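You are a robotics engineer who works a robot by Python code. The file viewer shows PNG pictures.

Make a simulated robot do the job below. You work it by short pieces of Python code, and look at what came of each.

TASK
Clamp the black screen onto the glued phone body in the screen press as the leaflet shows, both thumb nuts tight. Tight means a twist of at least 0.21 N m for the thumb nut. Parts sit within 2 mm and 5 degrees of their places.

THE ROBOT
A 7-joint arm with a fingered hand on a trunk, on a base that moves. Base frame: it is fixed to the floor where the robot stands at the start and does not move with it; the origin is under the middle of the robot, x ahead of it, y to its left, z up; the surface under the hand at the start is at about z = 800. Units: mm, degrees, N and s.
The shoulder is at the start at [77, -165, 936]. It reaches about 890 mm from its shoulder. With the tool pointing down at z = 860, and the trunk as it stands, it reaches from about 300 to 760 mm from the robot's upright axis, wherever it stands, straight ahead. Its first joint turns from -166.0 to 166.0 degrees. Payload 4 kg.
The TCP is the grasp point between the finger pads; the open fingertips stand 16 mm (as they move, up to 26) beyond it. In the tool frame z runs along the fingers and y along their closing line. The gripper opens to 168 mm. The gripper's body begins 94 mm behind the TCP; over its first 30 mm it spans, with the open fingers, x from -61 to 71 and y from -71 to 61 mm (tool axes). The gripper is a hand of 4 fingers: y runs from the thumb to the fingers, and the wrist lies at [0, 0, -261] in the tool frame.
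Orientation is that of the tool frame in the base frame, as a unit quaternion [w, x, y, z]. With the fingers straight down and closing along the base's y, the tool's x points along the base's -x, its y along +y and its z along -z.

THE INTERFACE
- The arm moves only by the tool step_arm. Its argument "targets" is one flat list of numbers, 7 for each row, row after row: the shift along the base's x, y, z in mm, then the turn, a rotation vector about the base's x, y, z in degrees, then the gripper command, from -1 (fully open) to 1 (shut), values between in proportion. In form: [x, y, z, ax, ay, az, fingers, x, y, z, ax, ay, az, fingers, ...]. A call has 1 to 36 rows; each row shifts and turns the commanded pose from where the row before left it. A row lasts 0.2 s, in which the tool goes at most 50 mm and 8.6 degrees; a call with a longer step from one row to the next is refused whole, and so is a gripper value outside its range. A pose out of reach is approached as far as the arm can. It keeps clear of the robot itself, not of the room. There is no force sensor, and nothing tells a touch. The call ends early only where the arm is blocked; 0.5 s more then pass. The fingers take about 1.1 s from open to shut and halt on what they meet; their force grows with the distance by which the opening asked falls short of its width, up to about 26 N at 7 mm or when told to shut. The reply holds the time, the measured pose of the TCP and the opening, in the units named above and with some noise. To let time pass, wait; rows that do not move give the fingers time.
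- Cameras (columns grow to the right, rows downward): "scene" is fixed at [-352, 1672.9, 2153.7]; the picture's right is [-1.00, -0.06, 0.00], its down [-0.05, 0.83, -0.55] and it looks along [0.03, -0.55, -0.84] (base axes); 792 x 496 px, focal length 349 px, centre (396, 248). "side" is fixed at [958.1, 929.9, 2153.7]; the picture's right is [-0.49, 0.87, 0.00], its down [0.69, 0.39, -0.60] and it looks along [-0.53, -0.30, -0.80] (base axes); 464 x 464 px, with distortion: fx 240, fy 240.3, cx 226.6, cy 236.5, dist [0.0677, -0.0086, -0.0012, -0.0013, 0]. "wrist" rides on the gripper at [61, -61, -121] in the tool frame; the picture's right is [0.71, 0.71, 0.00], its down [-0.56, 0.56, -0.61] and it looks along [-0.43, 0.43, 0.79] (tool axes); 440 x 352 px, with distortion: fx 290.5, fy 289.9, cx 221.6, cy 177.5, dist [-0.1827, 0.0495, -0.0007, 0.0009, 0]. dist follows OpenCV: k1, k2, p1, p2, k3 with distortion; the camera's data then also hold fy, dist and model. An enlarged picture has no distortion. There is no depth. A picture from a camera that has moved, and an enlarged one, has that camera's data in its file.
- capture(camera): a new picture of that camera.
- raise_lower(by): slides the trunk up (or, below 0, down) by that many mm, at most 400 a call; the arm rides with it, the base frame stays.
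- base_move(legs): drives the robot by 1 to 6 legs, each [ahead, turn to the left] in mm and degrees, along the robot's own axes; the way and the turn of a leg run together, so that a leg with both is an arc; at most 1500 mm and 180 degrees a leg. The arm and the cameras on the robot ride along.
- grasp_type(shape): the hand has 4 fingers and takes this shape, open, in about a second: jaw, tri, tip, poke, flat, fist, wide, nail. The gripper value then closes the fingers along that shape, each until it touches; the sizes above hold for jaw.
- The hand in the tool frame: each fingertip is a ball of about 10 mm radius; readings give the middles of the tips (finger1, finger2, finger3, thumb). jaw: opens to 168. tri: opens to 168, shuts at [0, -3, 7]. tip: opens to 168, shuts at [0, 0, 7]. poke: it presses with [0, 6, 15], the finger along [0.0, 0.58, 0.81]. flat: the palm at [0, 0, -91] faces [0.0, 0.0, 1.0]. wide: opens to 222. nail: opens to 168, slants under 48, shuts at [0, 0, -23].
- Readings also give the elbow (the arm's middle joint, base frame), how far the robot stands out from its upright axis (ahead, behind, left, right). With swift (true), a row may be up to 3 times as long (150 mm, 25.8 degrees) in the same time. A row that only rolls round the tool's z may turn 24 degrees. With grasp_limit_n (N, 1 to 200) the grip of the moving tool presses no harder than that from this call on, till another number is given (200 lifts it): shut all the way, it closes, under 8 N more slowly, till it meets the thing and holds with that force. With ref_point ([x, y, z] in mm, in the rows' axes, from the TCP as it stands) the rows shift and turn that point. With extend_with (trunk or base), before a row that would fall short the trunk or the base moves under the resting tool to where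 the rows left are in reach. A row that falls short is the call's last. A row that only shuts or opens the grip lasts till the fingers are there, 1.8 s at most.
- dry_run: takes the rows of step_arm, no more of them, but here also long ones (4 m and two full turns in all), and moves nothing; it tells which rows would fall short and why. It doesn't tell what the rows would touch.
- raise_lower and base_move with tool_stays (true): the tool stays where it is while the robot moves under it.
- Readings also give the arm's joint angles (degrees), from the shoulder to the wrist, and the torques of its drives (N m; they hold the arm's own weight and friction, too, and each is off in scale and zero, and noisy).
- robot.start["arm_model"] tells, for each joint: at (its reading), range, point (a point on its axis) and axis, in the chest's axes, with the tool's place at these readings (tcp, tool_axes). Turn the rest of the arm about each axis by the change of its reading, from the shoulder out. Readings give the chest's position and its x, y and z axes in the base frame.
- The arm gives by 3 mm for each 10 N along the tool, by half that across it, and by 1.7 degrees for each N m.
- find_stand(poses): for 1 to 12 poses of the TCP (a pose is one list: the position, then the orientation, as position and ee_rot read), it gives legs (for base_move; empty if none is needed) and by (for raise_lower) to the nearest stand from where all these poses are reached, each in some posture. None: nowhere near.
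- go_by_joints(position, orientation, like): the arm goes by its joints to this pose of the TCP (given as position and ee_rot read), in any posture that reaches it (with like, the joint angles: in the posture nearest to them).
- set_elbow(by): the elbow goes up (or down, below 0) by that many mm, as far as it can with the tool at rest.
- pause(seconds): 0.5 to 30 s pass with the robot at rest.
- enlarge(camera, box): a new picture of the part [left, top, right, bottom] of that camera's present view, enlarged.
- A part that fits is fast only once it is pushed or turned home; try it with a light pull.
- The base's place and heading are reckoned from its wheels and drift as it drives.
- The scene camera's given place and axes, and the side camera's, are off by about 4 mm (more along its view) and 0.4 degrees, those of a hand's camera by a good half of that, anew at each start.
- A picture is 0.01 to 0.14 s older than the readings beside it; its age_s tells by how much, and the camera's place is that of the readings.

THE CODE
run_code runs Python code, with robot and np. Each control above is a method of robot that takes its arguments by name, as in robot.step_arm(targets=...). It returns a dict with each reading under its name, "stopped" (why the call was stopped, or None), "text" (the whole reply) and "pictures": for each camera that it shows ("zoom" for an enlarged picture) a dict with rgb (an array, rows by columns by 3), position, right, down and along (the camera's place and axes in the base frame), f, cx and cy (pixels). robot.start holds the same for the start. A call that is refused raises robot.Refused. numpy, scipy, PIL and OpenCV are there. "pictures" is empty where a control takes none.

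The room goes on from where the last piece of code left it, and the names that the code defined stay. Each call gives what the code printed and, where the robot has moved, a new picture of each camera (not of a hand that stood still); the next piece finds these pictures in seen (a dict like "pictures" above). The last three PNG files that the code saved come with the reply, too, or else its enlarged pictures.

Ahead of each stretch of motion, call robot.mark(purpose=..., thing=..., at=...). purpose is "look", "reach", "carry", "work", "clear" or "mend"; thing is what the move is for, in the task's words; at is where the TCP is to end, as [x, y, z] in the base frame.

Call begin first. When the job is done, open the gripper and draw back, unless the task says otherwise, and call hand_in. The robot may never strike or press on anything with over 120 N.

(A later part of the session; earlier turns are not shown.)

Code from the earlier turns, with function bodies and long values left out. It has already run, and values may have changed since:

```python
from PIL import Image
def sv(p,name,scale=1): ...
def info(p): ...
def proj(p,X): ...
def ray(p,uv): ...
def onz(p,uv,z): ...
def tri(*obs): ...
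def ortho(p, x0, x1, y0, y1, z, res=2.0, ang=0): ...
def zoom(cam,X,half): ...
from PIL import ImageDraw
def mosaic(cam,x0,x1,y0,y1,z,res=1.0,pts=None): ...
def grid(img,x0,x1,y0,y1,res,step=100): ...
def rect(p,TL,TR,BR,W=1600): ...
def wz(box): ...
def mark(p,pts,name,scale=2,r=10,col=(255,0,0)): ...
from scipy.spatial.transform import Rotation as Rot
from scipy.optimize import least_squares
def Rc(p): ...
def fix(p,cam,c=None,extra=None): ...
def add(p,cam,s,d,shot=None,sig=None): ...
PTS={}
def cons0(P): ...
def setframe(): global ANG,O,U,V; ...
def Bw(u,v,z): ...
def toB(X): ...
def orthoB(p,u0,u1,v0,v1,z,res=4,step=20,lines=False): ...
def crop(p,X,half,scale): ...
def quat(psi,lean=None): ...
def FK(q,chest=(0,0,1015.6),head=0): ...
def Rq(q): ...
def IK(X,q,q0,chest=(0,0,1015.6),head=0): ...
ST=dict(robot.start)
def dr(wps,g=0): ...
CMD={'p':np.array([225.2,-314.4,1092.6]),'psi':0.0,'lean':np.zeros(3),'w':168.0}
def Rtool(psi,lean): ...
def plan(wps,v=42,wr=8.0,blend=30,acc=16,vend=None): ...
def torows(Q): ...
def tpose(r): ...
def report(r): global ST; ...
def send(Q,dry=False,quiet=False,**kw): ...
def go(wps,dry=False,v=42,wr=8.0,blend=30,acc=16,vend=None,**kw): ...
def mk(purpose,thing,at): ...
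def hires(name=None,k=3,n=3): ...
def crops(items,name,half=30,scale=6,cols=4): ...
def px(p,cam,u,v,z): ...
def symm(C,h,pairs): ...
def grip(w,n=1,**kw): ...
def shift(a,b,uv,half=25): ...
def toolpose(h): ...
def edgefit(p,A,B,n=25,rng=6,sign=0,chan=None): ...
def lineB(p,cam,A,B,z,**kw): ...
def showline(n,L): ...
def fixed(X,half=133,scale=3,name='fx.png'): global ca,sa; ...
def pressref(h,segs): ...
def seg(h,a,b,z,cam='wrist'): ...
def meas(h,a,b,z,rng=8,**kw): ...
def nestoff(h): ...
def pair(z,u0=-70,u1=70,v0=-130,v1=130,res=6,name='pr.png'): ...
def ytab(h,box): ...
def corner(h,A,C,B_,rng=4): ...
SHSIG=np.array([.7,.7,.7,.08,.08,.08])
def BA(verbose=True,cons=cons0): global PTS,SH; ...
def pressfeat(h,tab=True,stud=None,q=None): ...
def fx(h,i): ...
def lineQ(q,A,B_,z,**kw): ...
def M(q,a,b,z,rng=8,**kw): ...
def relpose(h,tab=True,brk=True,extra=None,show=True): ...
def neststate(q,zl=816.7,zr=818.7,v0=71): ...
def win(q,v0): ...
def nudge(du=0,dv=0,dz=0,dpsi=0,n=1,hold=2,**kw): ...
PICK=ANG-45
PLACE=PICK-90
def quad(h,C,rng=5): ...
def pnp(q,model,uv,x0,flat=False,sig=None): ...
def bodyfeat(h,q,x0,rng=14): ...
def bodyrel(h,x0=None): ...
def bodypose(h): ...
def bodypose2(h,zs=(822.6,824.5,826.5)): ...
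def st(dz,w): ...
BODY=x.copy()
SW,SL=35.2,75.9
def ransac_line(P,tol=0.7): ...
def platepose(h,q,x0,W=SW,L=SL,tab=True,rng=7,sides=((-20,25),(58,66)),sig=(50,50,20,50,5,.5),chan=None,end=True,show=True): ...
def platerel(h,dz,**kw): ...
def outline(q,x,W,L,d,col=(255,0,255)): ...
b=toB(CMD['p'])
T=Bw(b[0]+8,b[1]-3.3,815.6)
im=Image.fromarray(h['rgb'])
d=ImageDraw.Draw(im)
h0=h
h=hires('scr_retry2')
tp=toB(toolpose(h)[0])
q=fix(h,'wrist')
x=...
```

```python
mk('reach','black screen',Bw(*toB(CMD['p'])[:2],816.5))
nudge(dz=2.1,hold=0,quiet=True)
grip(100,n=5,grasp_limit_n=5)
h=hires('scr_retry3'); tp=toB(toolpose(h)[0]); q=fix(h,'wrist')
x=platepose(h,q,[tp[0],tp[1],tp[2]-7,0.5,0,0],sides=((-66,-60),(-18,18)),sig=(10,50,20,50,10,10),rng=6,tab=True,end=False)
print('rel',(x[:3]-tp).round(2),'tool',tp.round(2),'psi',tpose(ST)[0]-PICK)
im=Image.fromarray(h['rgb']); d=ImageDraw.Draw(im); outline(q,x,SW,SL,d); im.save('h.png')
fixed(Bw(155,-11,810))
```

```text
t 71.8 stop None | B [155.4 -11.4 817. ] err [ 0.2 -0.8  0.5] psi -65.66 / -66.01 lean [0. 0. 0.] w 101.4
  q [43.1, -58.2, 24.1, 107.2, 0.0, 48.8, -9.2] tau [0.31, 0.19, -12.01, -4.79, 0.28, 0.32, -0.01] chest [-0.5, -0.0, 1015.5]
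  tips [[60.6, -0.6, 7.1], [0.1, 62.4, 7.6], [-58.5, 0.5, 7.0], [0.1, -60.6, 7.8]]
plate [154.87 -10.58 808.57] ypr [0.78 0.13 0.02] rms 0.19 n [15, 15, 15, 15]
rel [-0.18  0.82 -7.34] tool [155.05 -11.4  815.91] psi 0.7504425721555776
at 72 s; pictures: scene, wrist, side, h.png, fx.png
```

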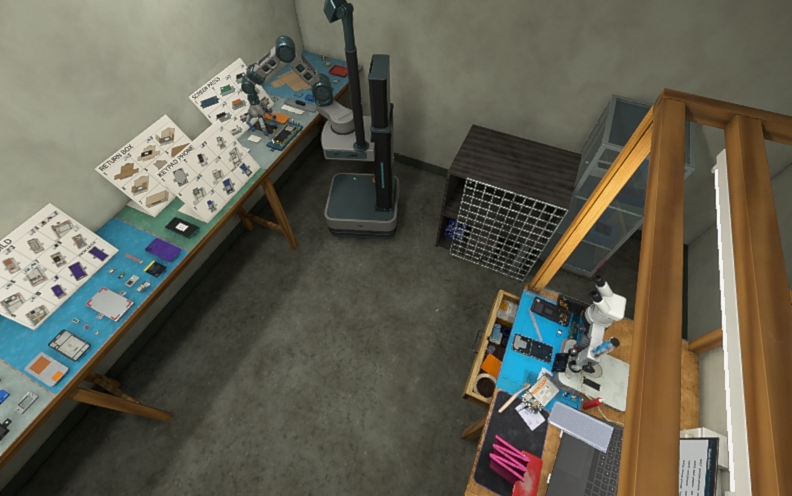

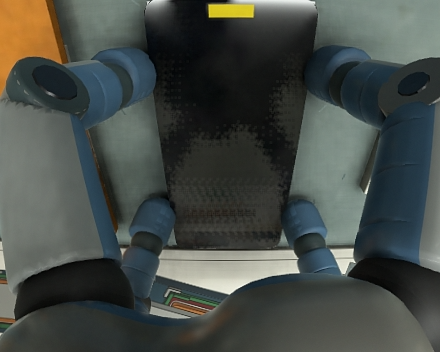

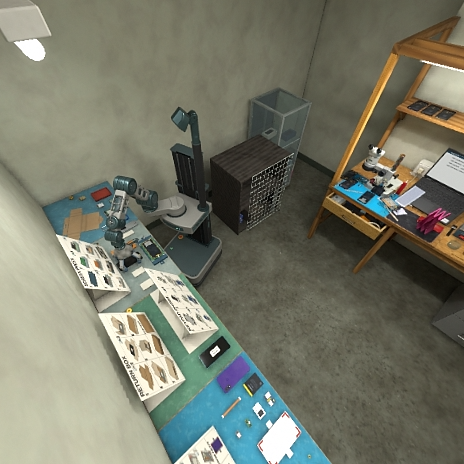

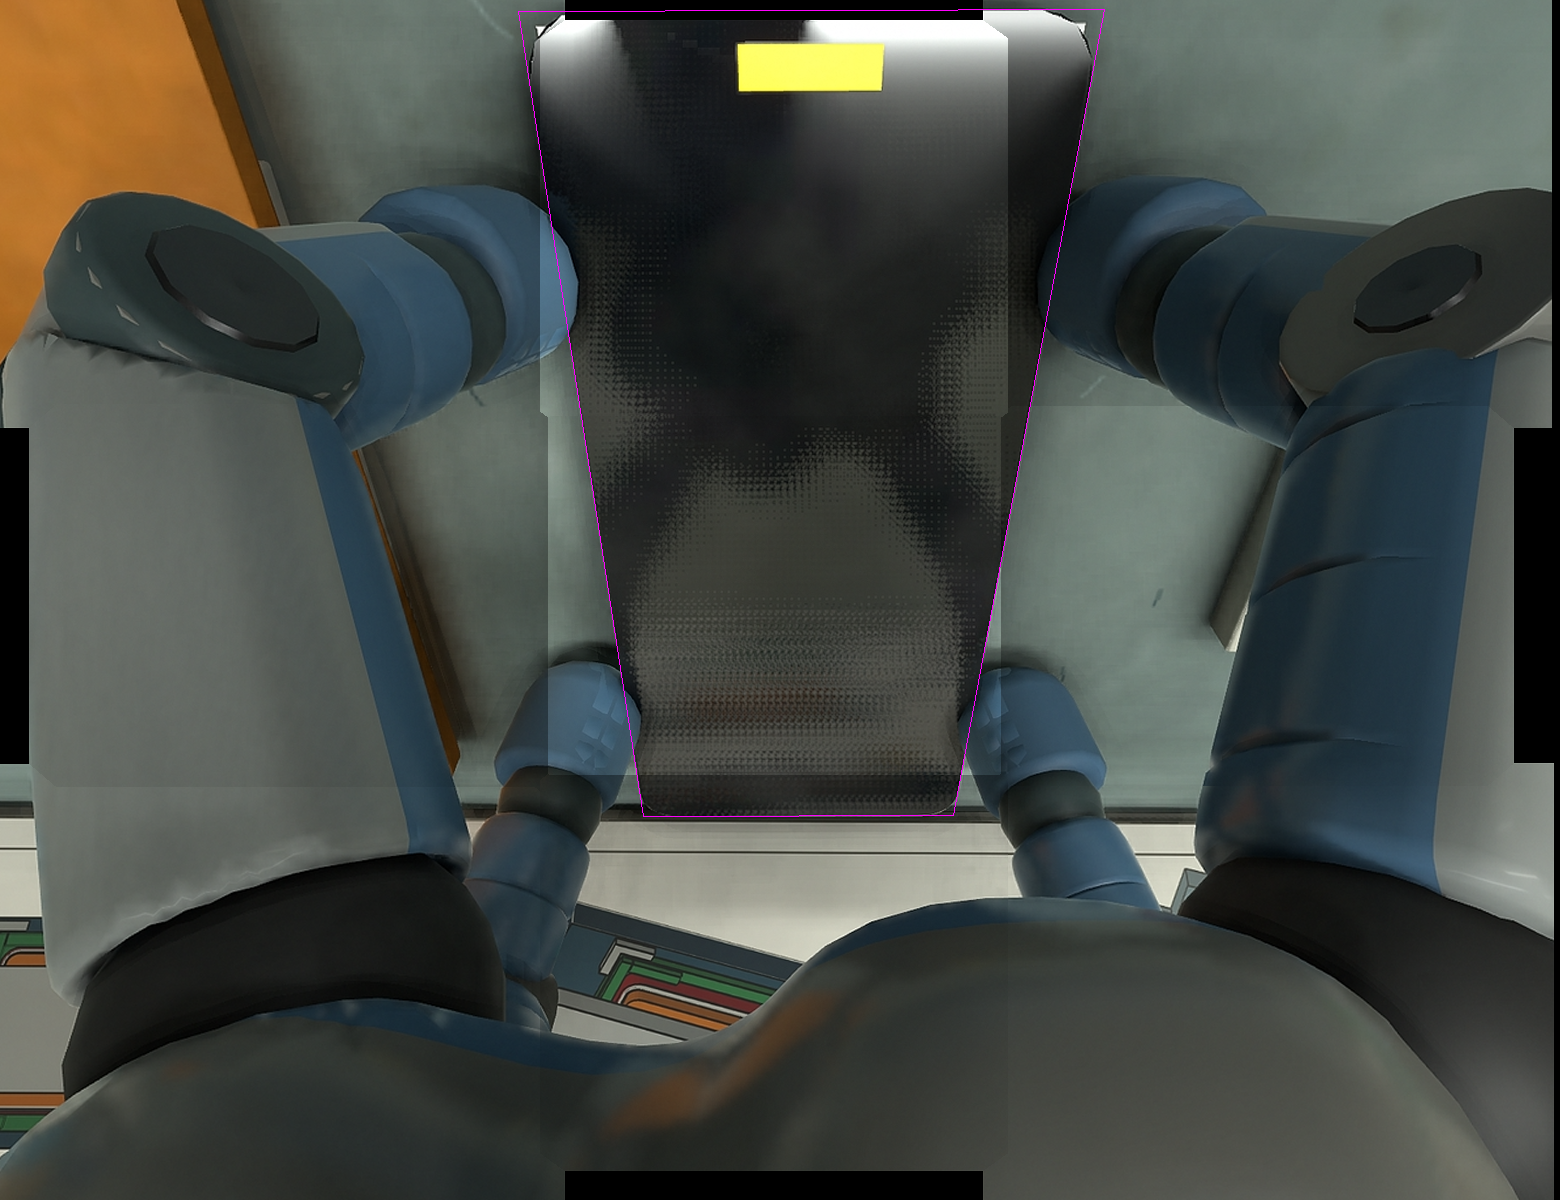

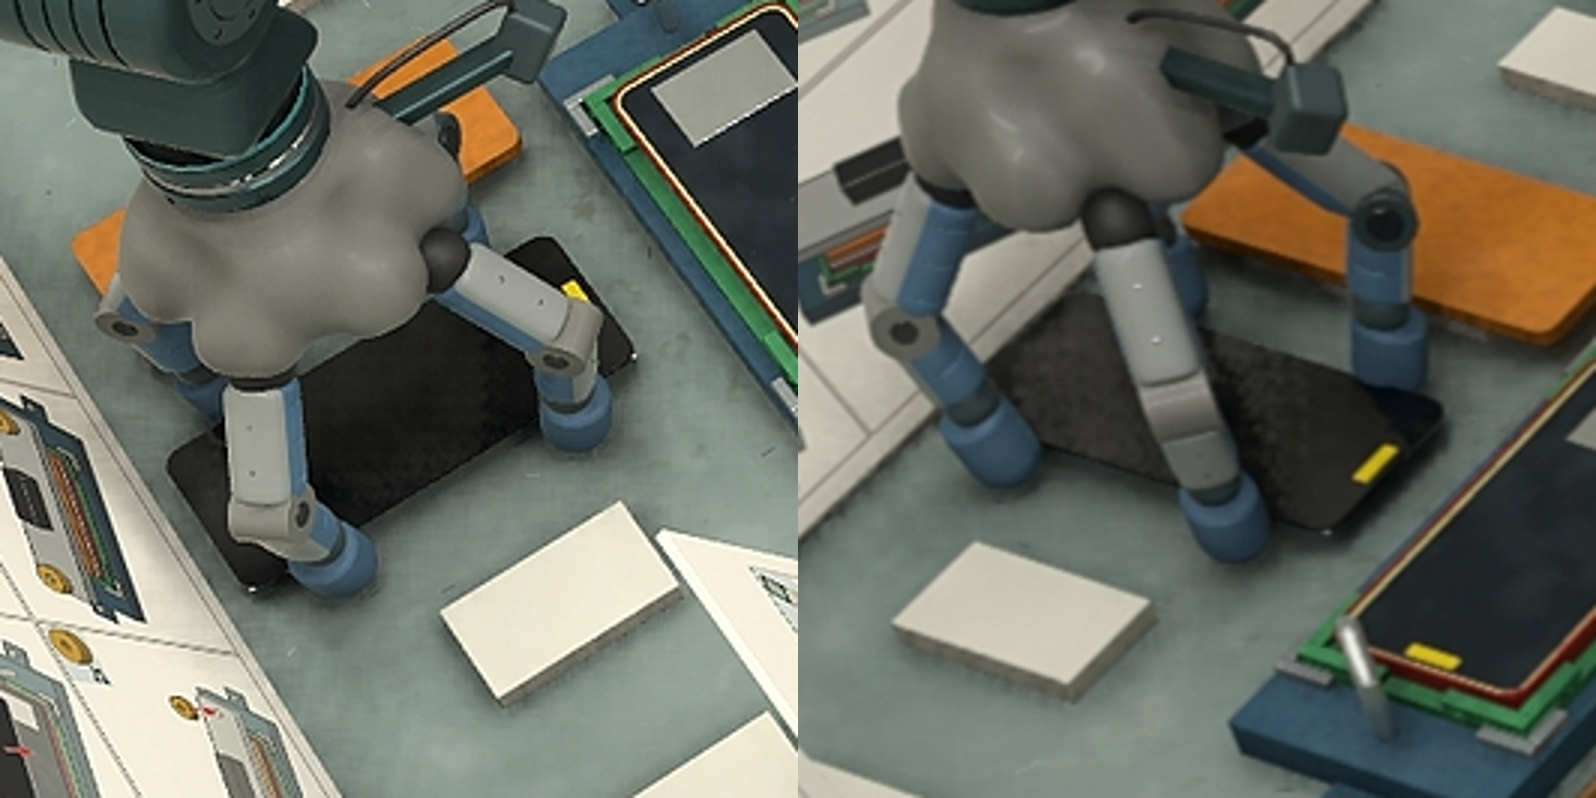

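```python
mk('carry','black screen',Bw(*toB(CMD['p'])[:2],821))
nudge(dz=4.5,n=2,hold=1)
def scr(name,dz=-7.3,**kw):
    h=hires(name); tp=toB(toolpose(h)[0]); q=fix(h,'wrist')
    x=platepose(h,q,[tp[0],tp[1]+.7,tp[2]+dz,float(CMD['psi'])-PICK+.3,0,0],sides=((-66,-60),(-18,18)),sig=(10,50,20,50,10,10),rng=7,tab=True,end=False)
    print('rel',(x[:3]-tp).round(2),'tool',tp.round(2),'psi',tpose(ST)[0]-PICK)
    im=Image.fromarray(h['rgb']); d=ImageDraw.Draw(im); outline(q,x,SW,SL,d); im.save('h.png'); return h,x
h,x=scr('scr_retry4')
```

```text
t 72.7 stop None | B [156.2 -12.3 821.3] err [ 1.  -1.7  0.3] psi -65.92 / -66.01 lean [-0.23  0.28  0.  ] w 101.3
  q [43.0, -58.1, 23.5, 107.1, 0.2, 49.6, -9.3] tau [0.23, -0.64, -12.95, -5.28, 0.11, 0.16, 0.0] chest [-0.4, -0.1, 1015.5]
  tips [[60.6, -0.6, 7.1], [0.5, 61.2, 6.7], [-58.5, 0.5, 7.0], [0.1, -60.6, 7.8]]
plate [154.48 -11.36 812.6 ] ypr [ 0.75  0.13 -0.25] rms 0.21 n [15, 15, 15, 15]
rel [-0.16  0.68 -7.35] tool [154.65 -12.04 819.95] psi 0.4957206963994025
at 73 s; pictures: scene, wrist, side, h.png
```

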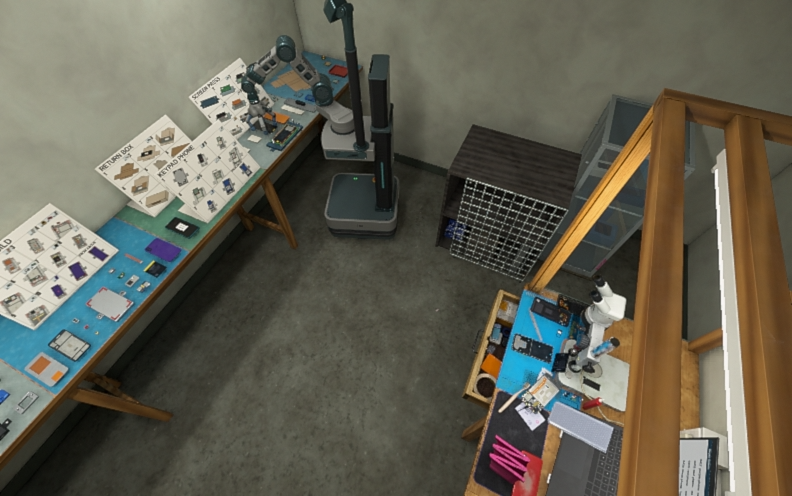

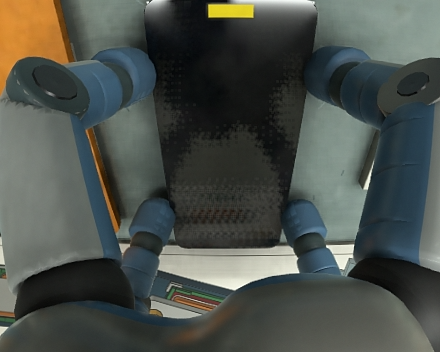

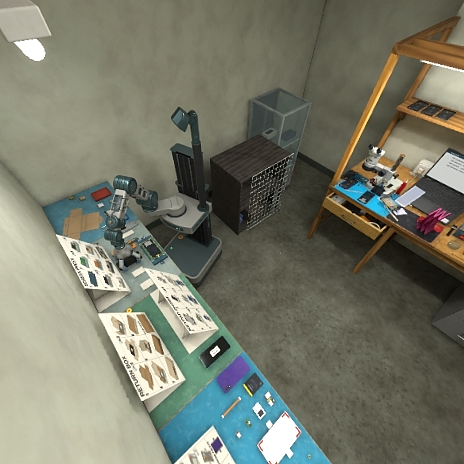

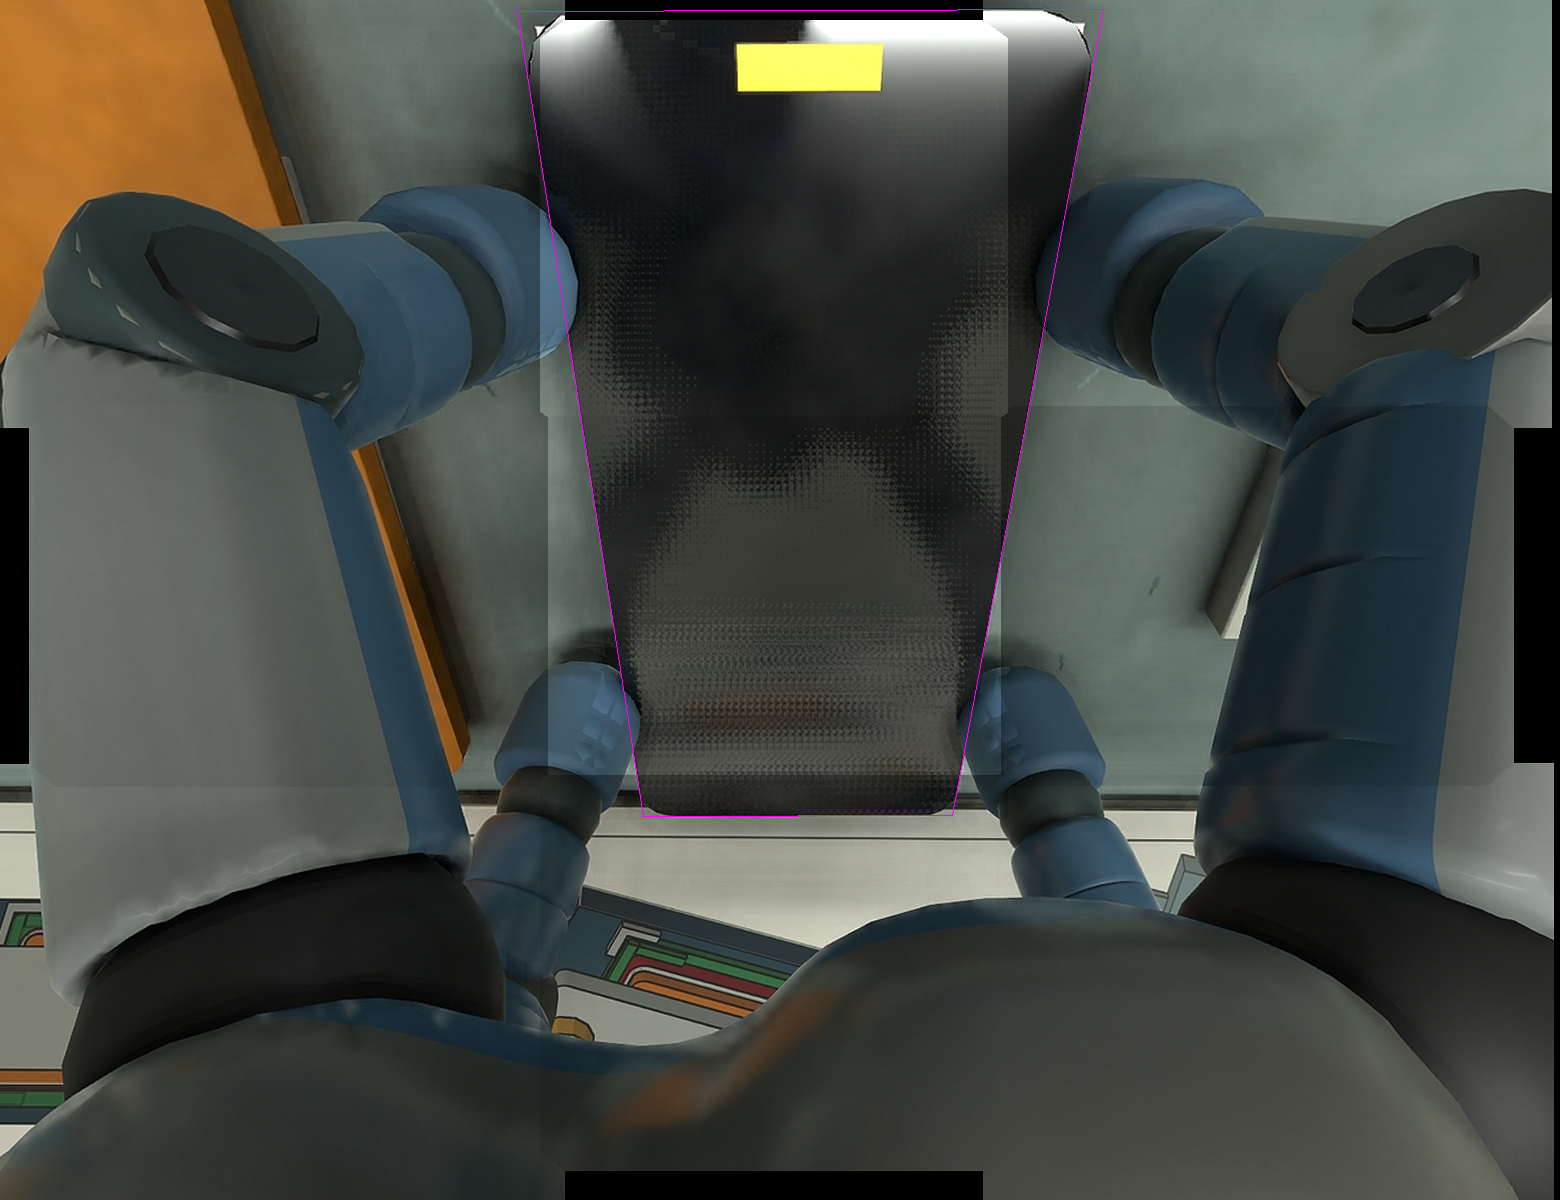

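```python
T=Bw(-1.5,0.6,849)
mk('carry','black screen',Bw(-1.5,0.6,839))
r=go([dict(p=Bw(148,-10,858),psi=CMD['psi']-4,blend=20),dict(p=Bw(12,0,862),psi=PLACE+3,blend=14),dict(p=T,psi=PLACE+0.3)],v=22,wr=7,acc=5,vend=3)
h=hires('scr_pl0'); sv(h,'h.png')
```

```text
t 76.8 stop None | B [-1.300e+00  8.000e-01  8.506e+02] err [0.2 0.2 1.6] psi -155.63 / -156.11 lean [0.2  0.16 0.  ] w 101.3
  q [36.4, -71.6, -2.4, 135.3, -0.4, 47.0, 101.2] tau [0.25, -0.03, -7.18, -5.47, -0.08, 0.07, -0.06] chest [-1.3, 1.5, 1016.5]
  tips [[60.6, -0.6, 7.1], [0.5, 61.2, 6.7], [-58.5, 0.5, 7.0], [0.1, -60.6, 7.8]]
at 77 s; pictures: scene, wrist, side, h.png
```

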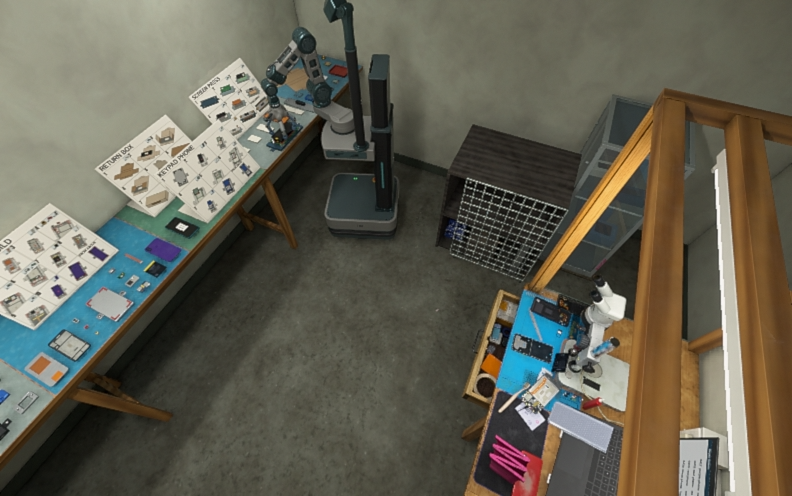

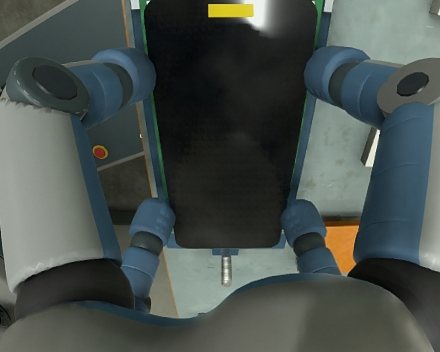

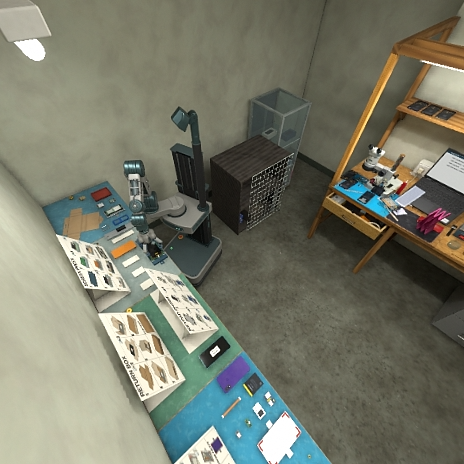

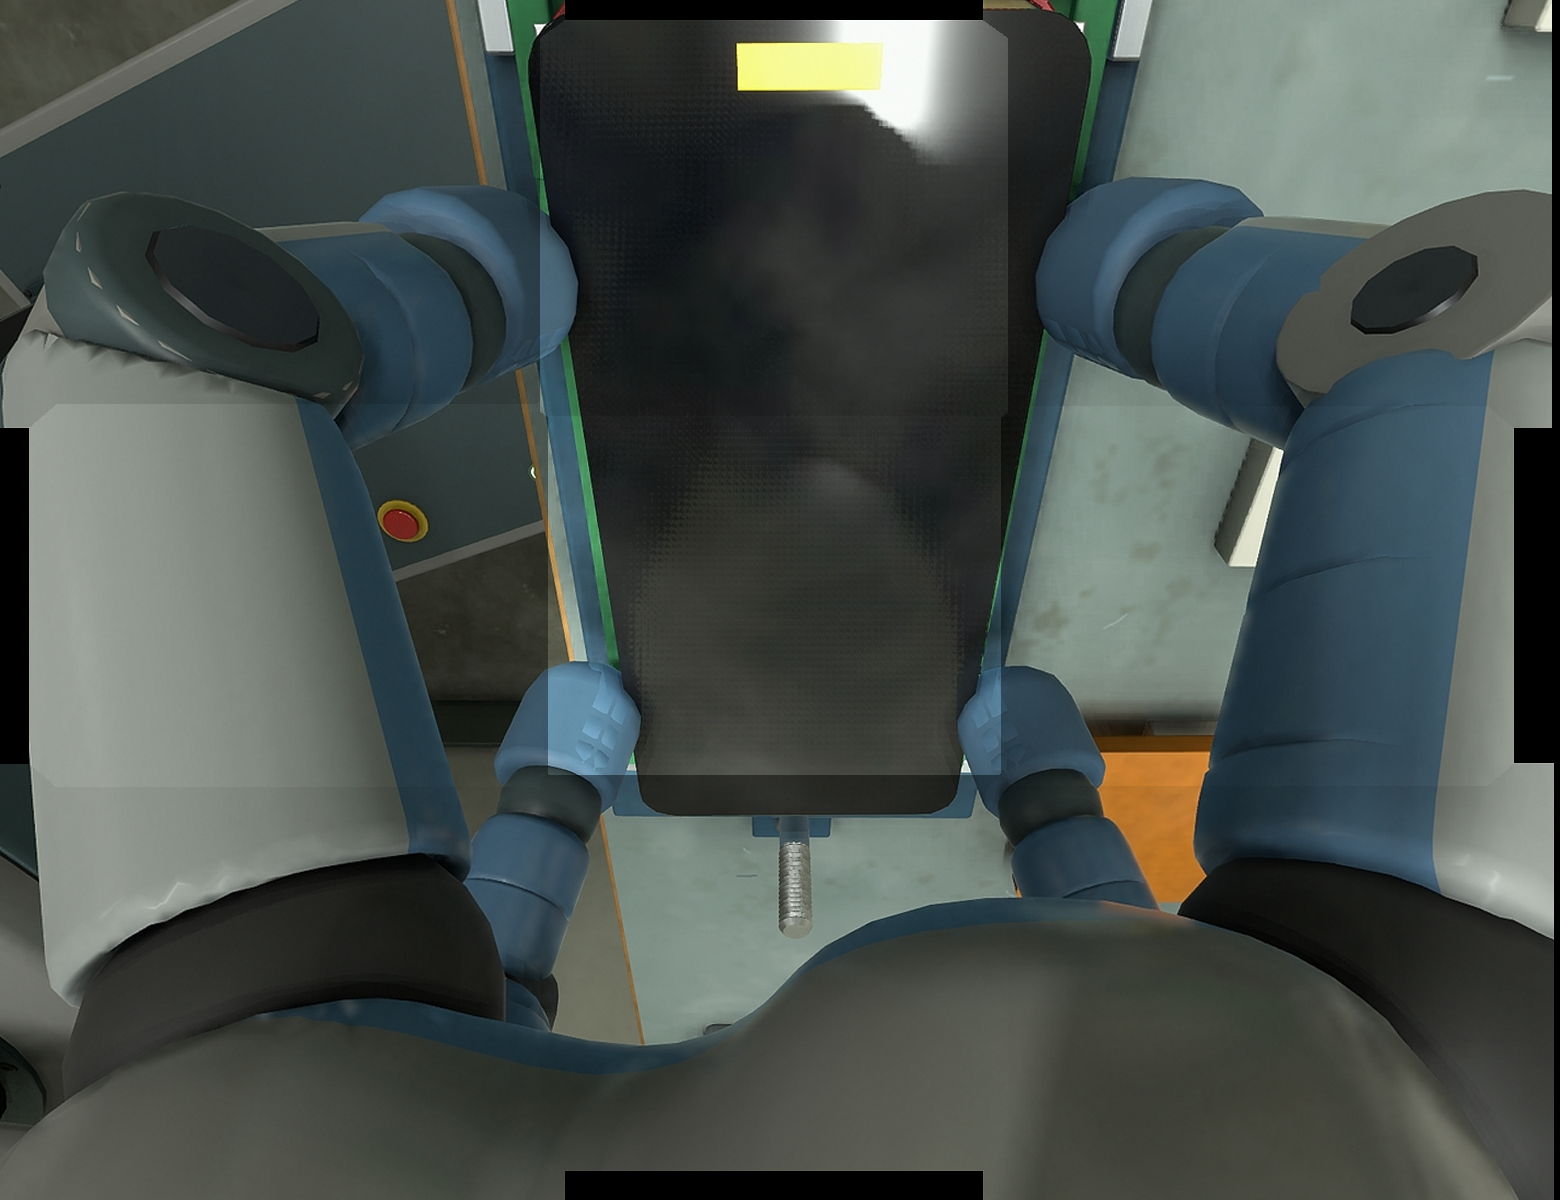

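```python
print({k:toB(v).round(2).tolist() for k,v in PTS.items()}); print(SHSIG, BODY)
q=relpose(h,tab=False)
tp=h['tool']
x=platepose(h,q,[tp[0]+.7,tp[1]+.2,tp[2]-7.35,-89.3,0,0],sides=((-66,-60),(-18,18)),sig=(10,50,20,50,10,10),rng=5,tab=True,end=False)
print('rel',(x[:3]-tp).round(2))
crops([(h,proj(q,PTS[k])[0],k) for k in PTS if k in('kN','kF','bRN','bRF','sR','stR')],'c.png',half=30,scale=6)
```

```text
{'bLF': [49.36, 114.57, 810.68], 'bLN': [-52.0, 113.88, 810.69], 'bRF': [50.77, -114.28, 810.77], 'bRN': [-50.09, -114.59, 810.66], 'holeF': [181.2, -290.08, 807.71], 'holeN': [-16.77, -289.35, 807.71], 'kF': [48.89, 69.66, 815.16], 'kN': [-48.83, 69.47, 815.17], 'kSt': [165.85, 269.87, 801.16], 'kTR': [124.38, 269.86, 1062.52], 'lfc': [243.04, 181.0, 809.1], 'nFL': [231.86, 248.91, 813.08], 'nFR': [230.94, 161.88, 813.84], 'nWL': [94.58, 247.72, 814.92], 'nWR': [95.1, 161.68, 812.9], 'nw1': [107.63, 216.85, 813.29], 'nw2': [107.42, 236.33, 813.98], 'sa': [131.39, 37.86, 797.15], 'sb': [196.69, 46.76, 796.91], 'scrL': [-0.46, 126.89, 804.25], 'scrR': [0.03, -127.97, 804.24], 'spk': [89.36, 228.68, 800.57], 'sq1': [183.43, 73.42, 812.79], 'sq2': [183.39, 117.31, 812.74], 'sq3': [217.2, 117.32, 812.78], 'sq4': [217.09, 73.53, 812.79], 'studL': [-0.0, 98.73, 855.39], 'studR': [0.0, -98.73, 855.38], 'tb0': [74.82, 86.25, 812.78], 'tb1': [74.81, 104.21, 812.78], 'tb2': [79.79, 104.22, 812.78], 'tb3': [79.86, 86.2, 812.78], 'w1': [25.68, -242.64, 805.8], 'w2': [25.5, -207.96, 805.81], 'w3': [174.84, -206.23, 805.79], 'w4': [175.48, -242.23, 805.78], 'ytB': [77.27, 95.21, 812.78], 'ytS': [77.44, -7.73, 808.12], 'tF1': [-123.79, -442.67, 1085.3], 'tF2': [-69.48, -318.24, 1085.3], 'tF3': [54.95, -372.56, 1085.3], 'tT': [0.63, -496.98, 1085.3]}
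[0.7  0.7  0.7  0.08 0.08 0.08] [-8.04968755e-01  7.48462855e-01  8.21553565e+02 -8.94961210e+01
 -1.69621399e-02  1.05317546e-01]
shot fix [-0.11 -0.6  -1.02  0.03 -0.01 -0.02] res {'bRN': np.float64(0.5), 'bRF': np.float64(6.4), 'kN': np.float64(10.8), 'kF': np.float64(1.2)} tool [1.0000e-01 1.0000e-01 8.4914e+02] cmd [-1.50e+00  6.00e-01  8.49e+02]
plate [7.8000e-01 4.7000e-01 8.4168e+02] ypr [-89.22   0.44  -0.11] rms 0.24 n [15, 15, 15, 15]
rel [ 0.68  0.37 -7.46]
at 77 s; pictures: c.png
```

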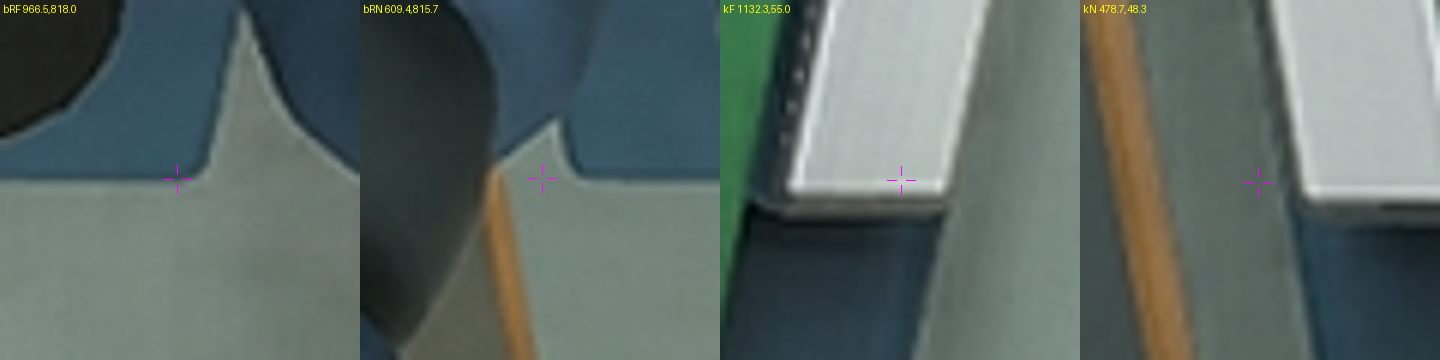

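```python
def relpose2(h,e0=np.zeros(6),show=True,keys=('bRN','bRF','kN','kF')):
    e=np.array(e0,float)
    for it in range(3):
        q=fix(h,'wrist',None,e); d={}; P=lambda u,v,z=810.8: proj(q,Bw(u,v,z))[0]
        if 'bRN' in keys: d['bRN']=corner(h,P(-25,-114.4),P(-50.2,-114.5),P(-50.2,-105),rng=3)
        if 'bRF' in keys: d['bRF']=corner(h,P(25,-114.4),P(50.7,-114.3),P(50.7,-103),rng=3)
        a=proj(q,PTS['kN'])[0]; b=proj(q,PTS['kF'])[0]
        if 'kN' in keys: d['kN']=corner(h,a+[14,0],a,a+np.array([-7.5,-42])*min(1,(a[1]-3)/42),rng=4)
        if 'kF' in keys: d['kF']=corner(h,b+[-14,0],b,b+np.array([7,-42])*min(1,(b[1]-3)/42),rng=4)
        f=lambda e: np.r_[((proj(fix(h,'wrist',None,e),[PTS[k] for k in d])-np.array(list(d.values())))/.8).ravel(),e/SHSIG]
        s=least_squares(f,e,loss='soft_l1'); e=s.x
    h['e']=e; h['q']=fix(h,'wrist',None,e); h['tool']=toB(toolpose(h)[0]+e[:3]); h['feat']=d
    if show: print('shot fix',e.round(2),'res',{k:float(v) for k,v in zip(d,np.linalg.norm(s.fun[:-6].reshape(-1,2),axis=1).round(1))},'tool',h['tool'].round(2),'cmd',toB(h['cmd']['p']).round(2))
    return h['q']
def manual(h,d):
    f=lambda e: np.r_[((proj(fix(h,'wrist',None,e),[PTS[k] for k in d])-np.array(list(d.values())))/.8).ravel(),e/SHSIG]
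    return least_squares(f,np.zeros(6)).x
np.set_printoptions(suppress=True)
e0=manual(h,dict(bRF=(971.2,818),bRN=(614.4,816),kF=(1139.8,57.8),kN=(486,51.1))); print(e0.round(2))
q=relpose2(h,e0); tp=h['tool']
x=platepose(h,q,[tp[0]+.7,tp[1]+.2,tp[2]-7.35,-89.3,0,0],sides=((-66,-60),(-18,18)),sig=(10,50,20,50,10,10),rng=5,tab=True,end=False)
print('rel',(x[:3]-tp).round(2))
crops([(h,proj(q,PTS[k])[0],k) for k in PTS if k in('kN','kF','bRN','bRF','studR')],'c.png',half=30,scale=5,cols=5)
fixed(Bw(0,0,830))
```

```text
[-0.87  0.23 -1.07 -0.01  0.04 -0.06]
shot fix [-0.97  0.13 -1.06  0.01  0.01 -0.04] res {'bRN': 0.4, 'bRF': 0.5, 'kN': 0.3, 'kF': 0.2} tool [ -0.97   0.46 849.09] cmd [ -1.5   0.6 849. ]
plate [ -0.37   0.76 841.68] ypr [-89.25   0.41  -0.12] rms 0.26 n [15, 15, 15, 15]
rel [ 0.6   0.3  -7.41]
at 77 s; pictures: c.png, fx.png
```

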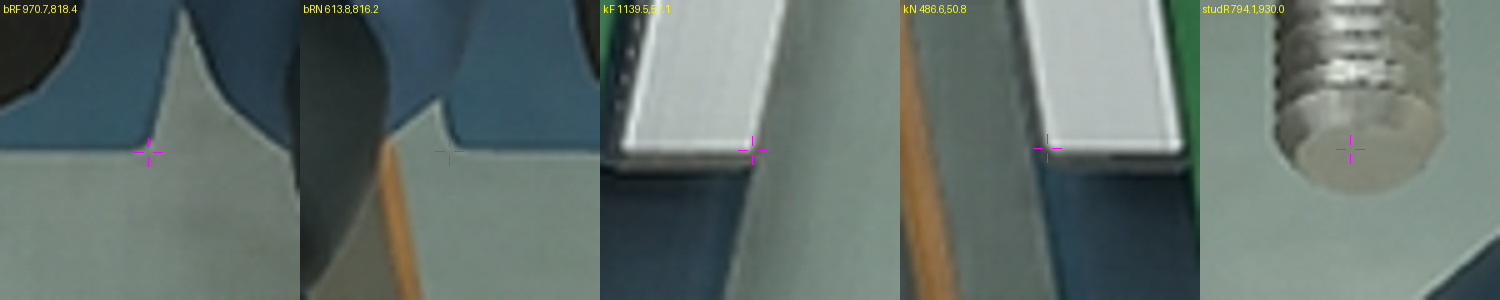

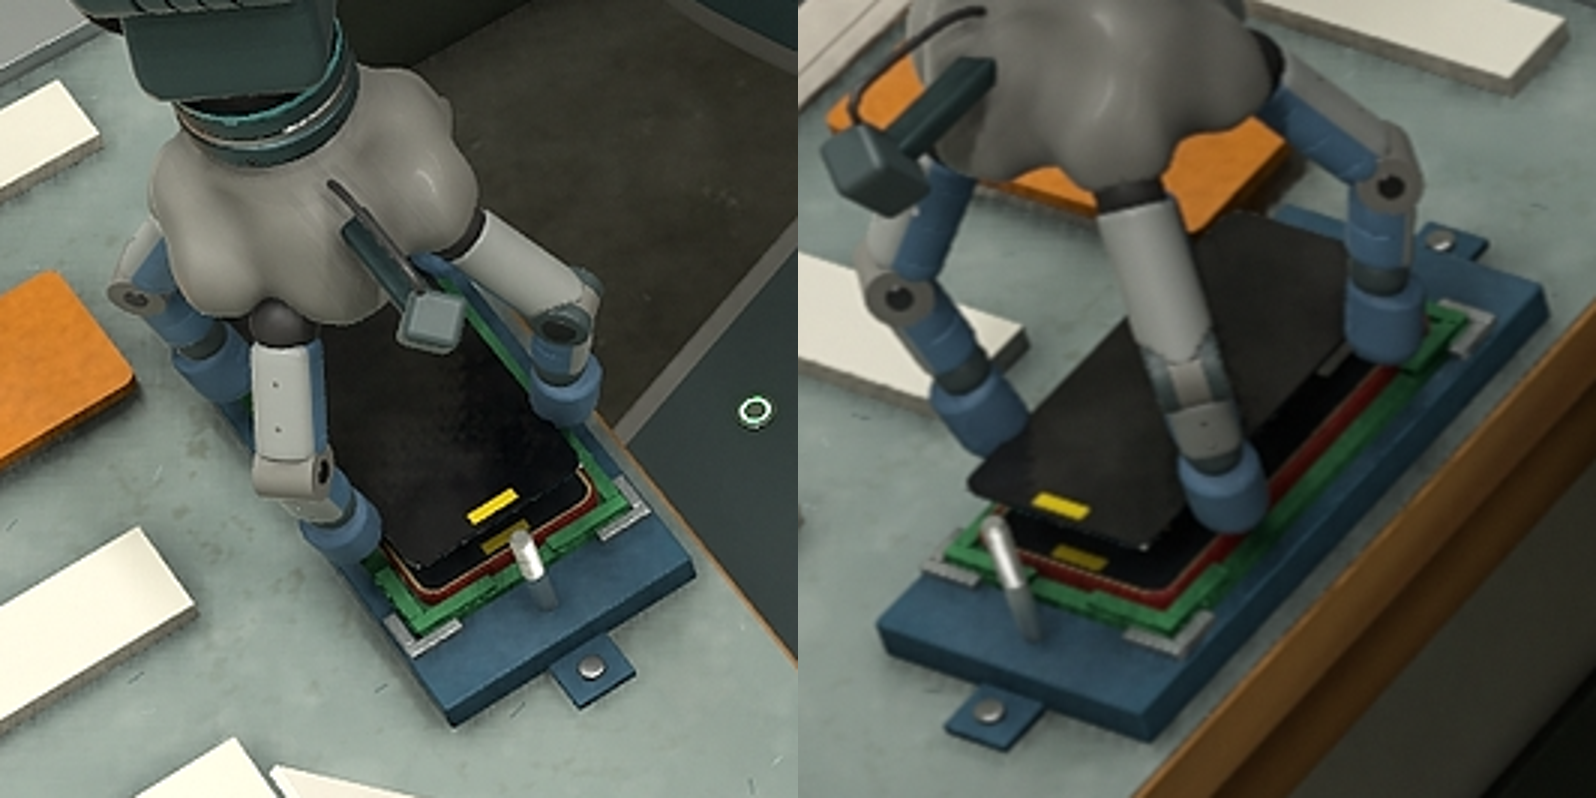

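```python
nudge(du=-0.43,dz=-10,dpsi=-0.25,n=4,hold=1)
h=hires('scr_pl1'); sv(h,'h.png')
q=fix(h,'wrist'); 
crops([(h,np.clip(proj(q,PTS[k])[0],-100,2000),k) for k in PTS if k in('kN','kF','bRN','bRF','studR')],'c.png',half=30,scale=5,cols=5)
fixed(Bw(0,0,830))
```

```text
t 77.9 stop None | B [ -1.    0.4 838.6] err [ 1.  -0.2 -0.4] psi -156.23 / -156.36 lean [ 0.31  0.18 -0.  ] w 101.3
  q [36.1, -71.4, -0.7, 136.3, -0.4, 44.4, 101.7] tau [-0.47, 0.05, -7.64, -5.04, 0.02, -0.02, -0.01] chest [-1.2, 1.4, 1016.5]
  tips [[60.6, -0.6, 7.1], [0.5, 61.2, 6.7], [-58.5, 0.5, 7.0], [0.1, -60.6, 7.8]]
at 78 s; pictures: scene, wrist, side, h.png, c.png, fx.png
```

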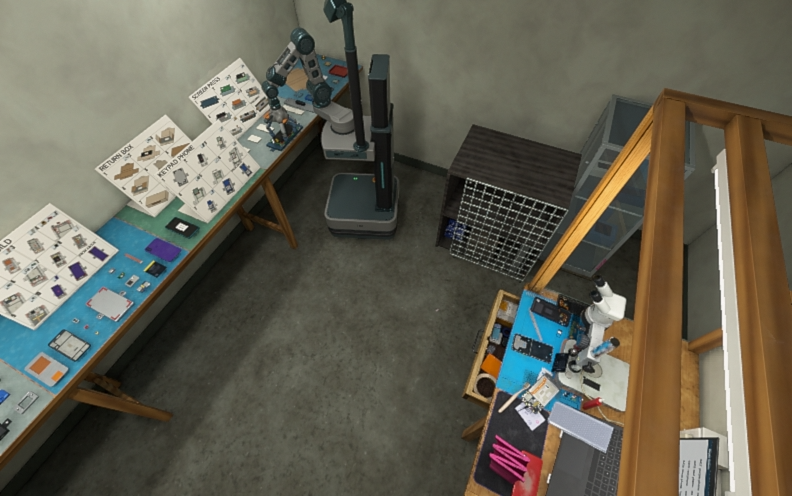

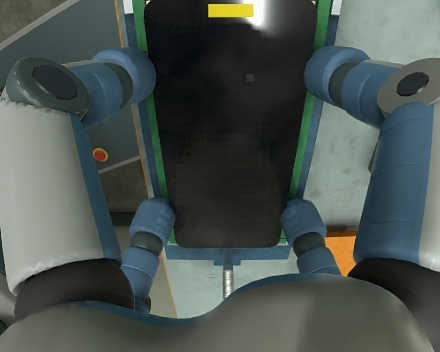

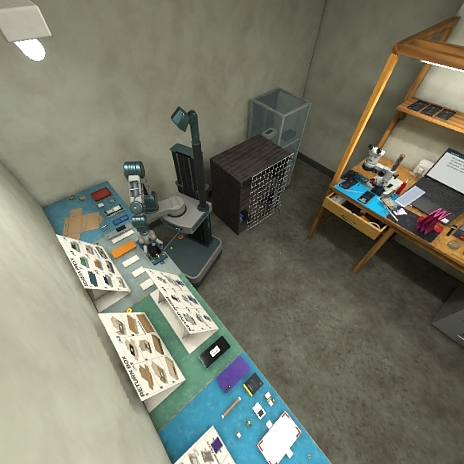

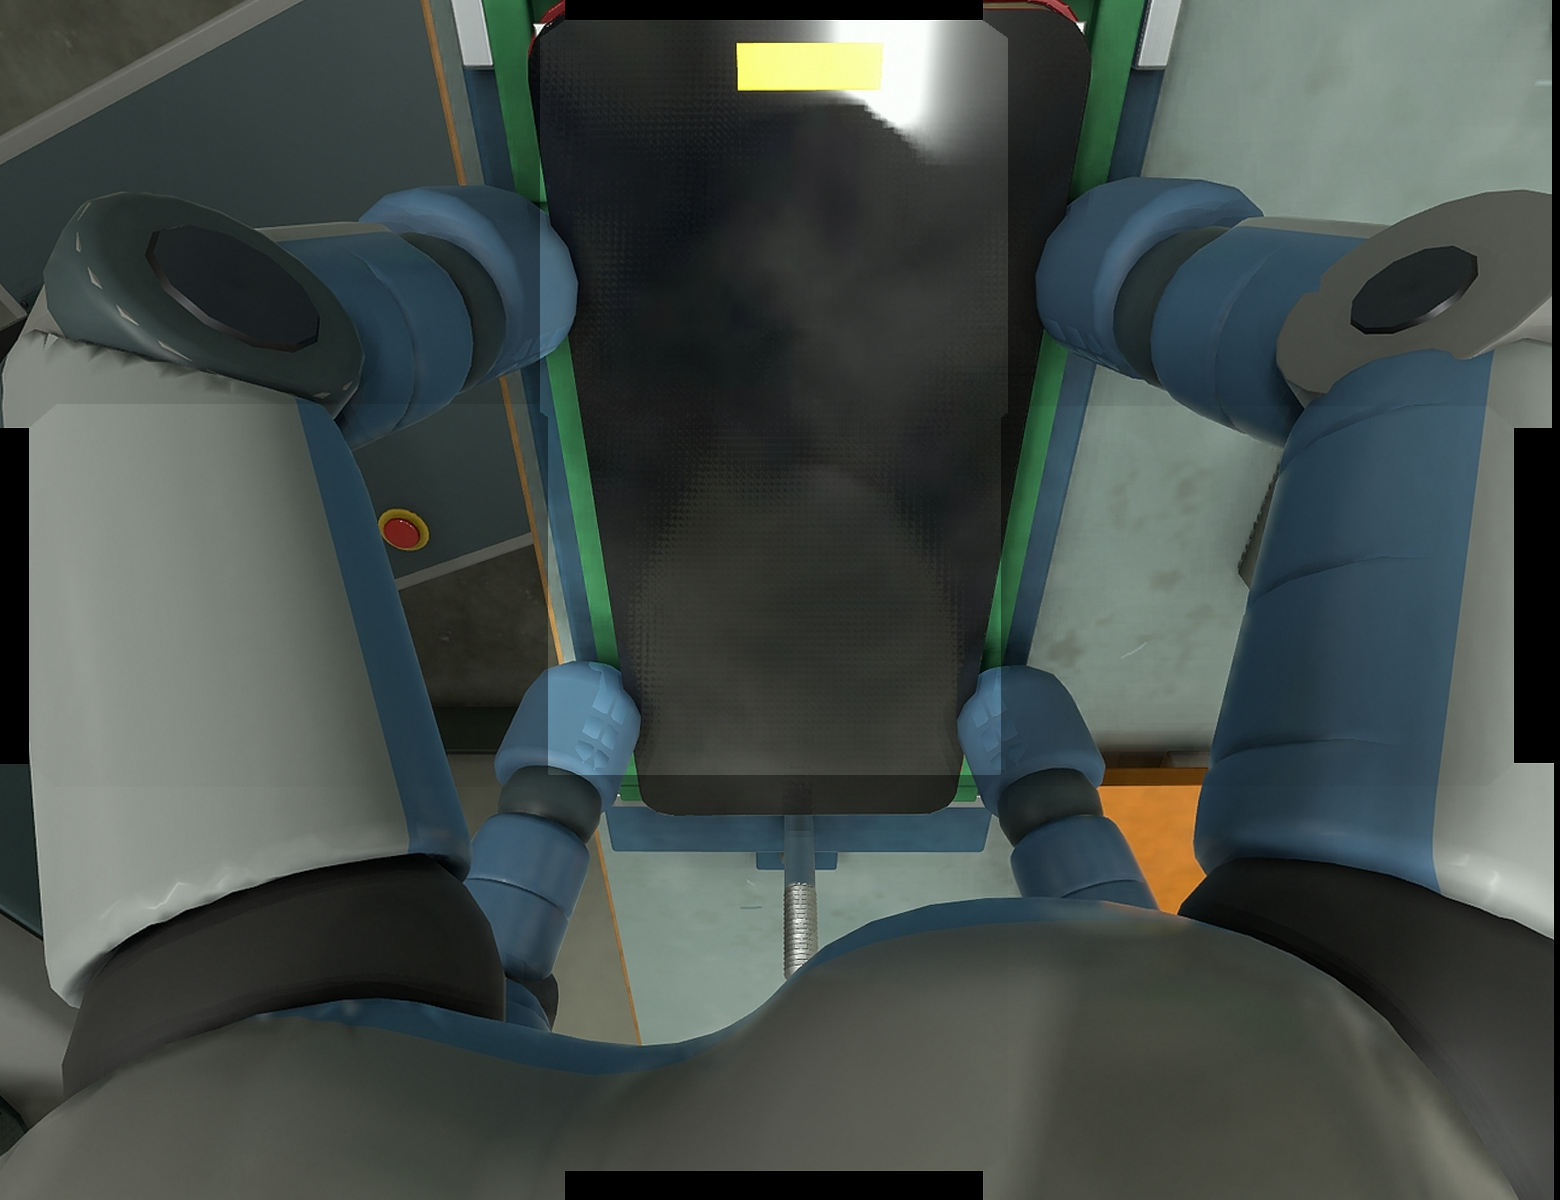

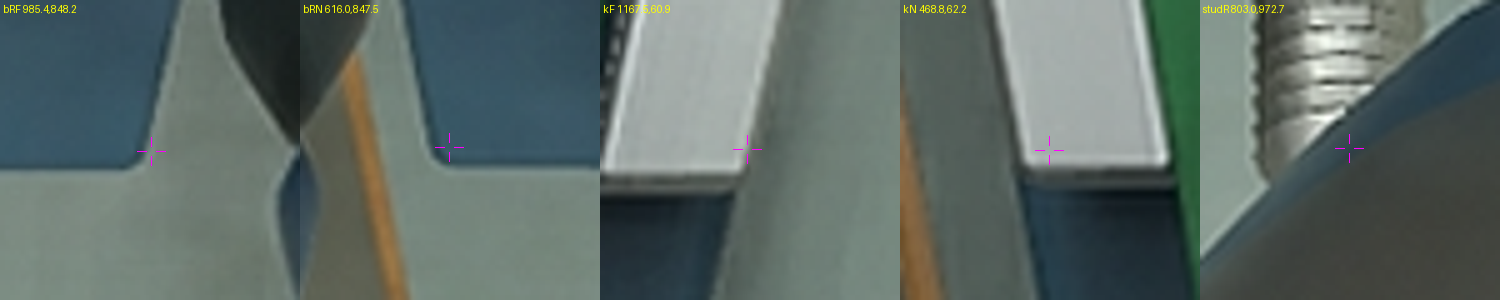

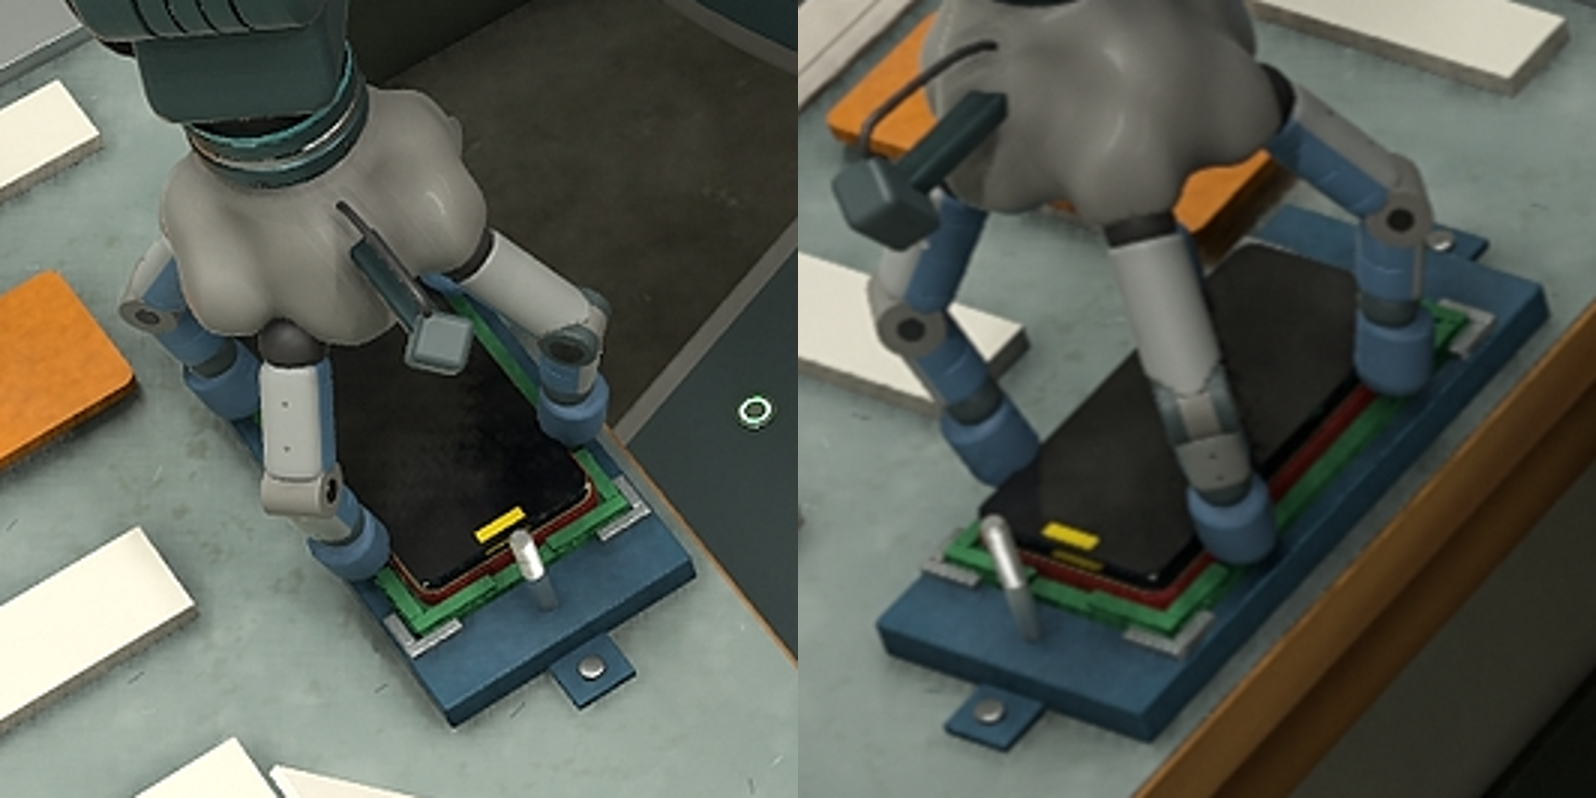

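```python
e0=manual(h,dict(bRF=(983.5,851.8),bRN=(613,851.4),kF=(1166,66.5),kN=(464.5,66))); print(e0.round(2))
q=relpose2(h,e0); tp=h['tool']
x=platepose(h,q,[tp[0]+.7,tp[1]+.2,tp[2]-7.35,-89.3,0,0],sides=((-66,-60),(-18,18)),sig=(10,50,20,50,10,10),rng=3,tab=True,end=False)
print('rel',(x[:3]-tp).round(2))
im=Image.fromarray(h['rgb']); d=ImageDraw.Draw(im); xb=BODY.copy(); xb[2]=822.9; outline(q,xb,36.9,77.5,d,(0,255,255))
a=im.crop((500,0,620,120)).resize((720,720),Image.BICUBIC); b=im.crop((1000,0,1120,120)).resize((720,720),Image.BICUBIC)
o=Image.new('RGB',(1440,720)); o.paste(a,(0,0)); o.paste(b,(720,0)); o.save('c.png')
```

```text
[ 0.47  0.27 -0.87  0.   -0.02  0.07]
shot fix [ 0.42  0.12 -1.02  0.01 -0.03  0.09] res {'bRN': 0.5, 'bRF': 0.4, 'kN': 0.5, 'kF': 0.6} tool [ -1.61   0.66 837.53] cmd [ -1.93   0.6  839.  ]
plate [ -0.77   0.99 830.08] ypr [-89.75   0.34  -0.32] rms 0.21 n [15, 15, 15, 15]
rel [ 0.83  0.33 -7.44]
at 78 s; pictures: c.png
```

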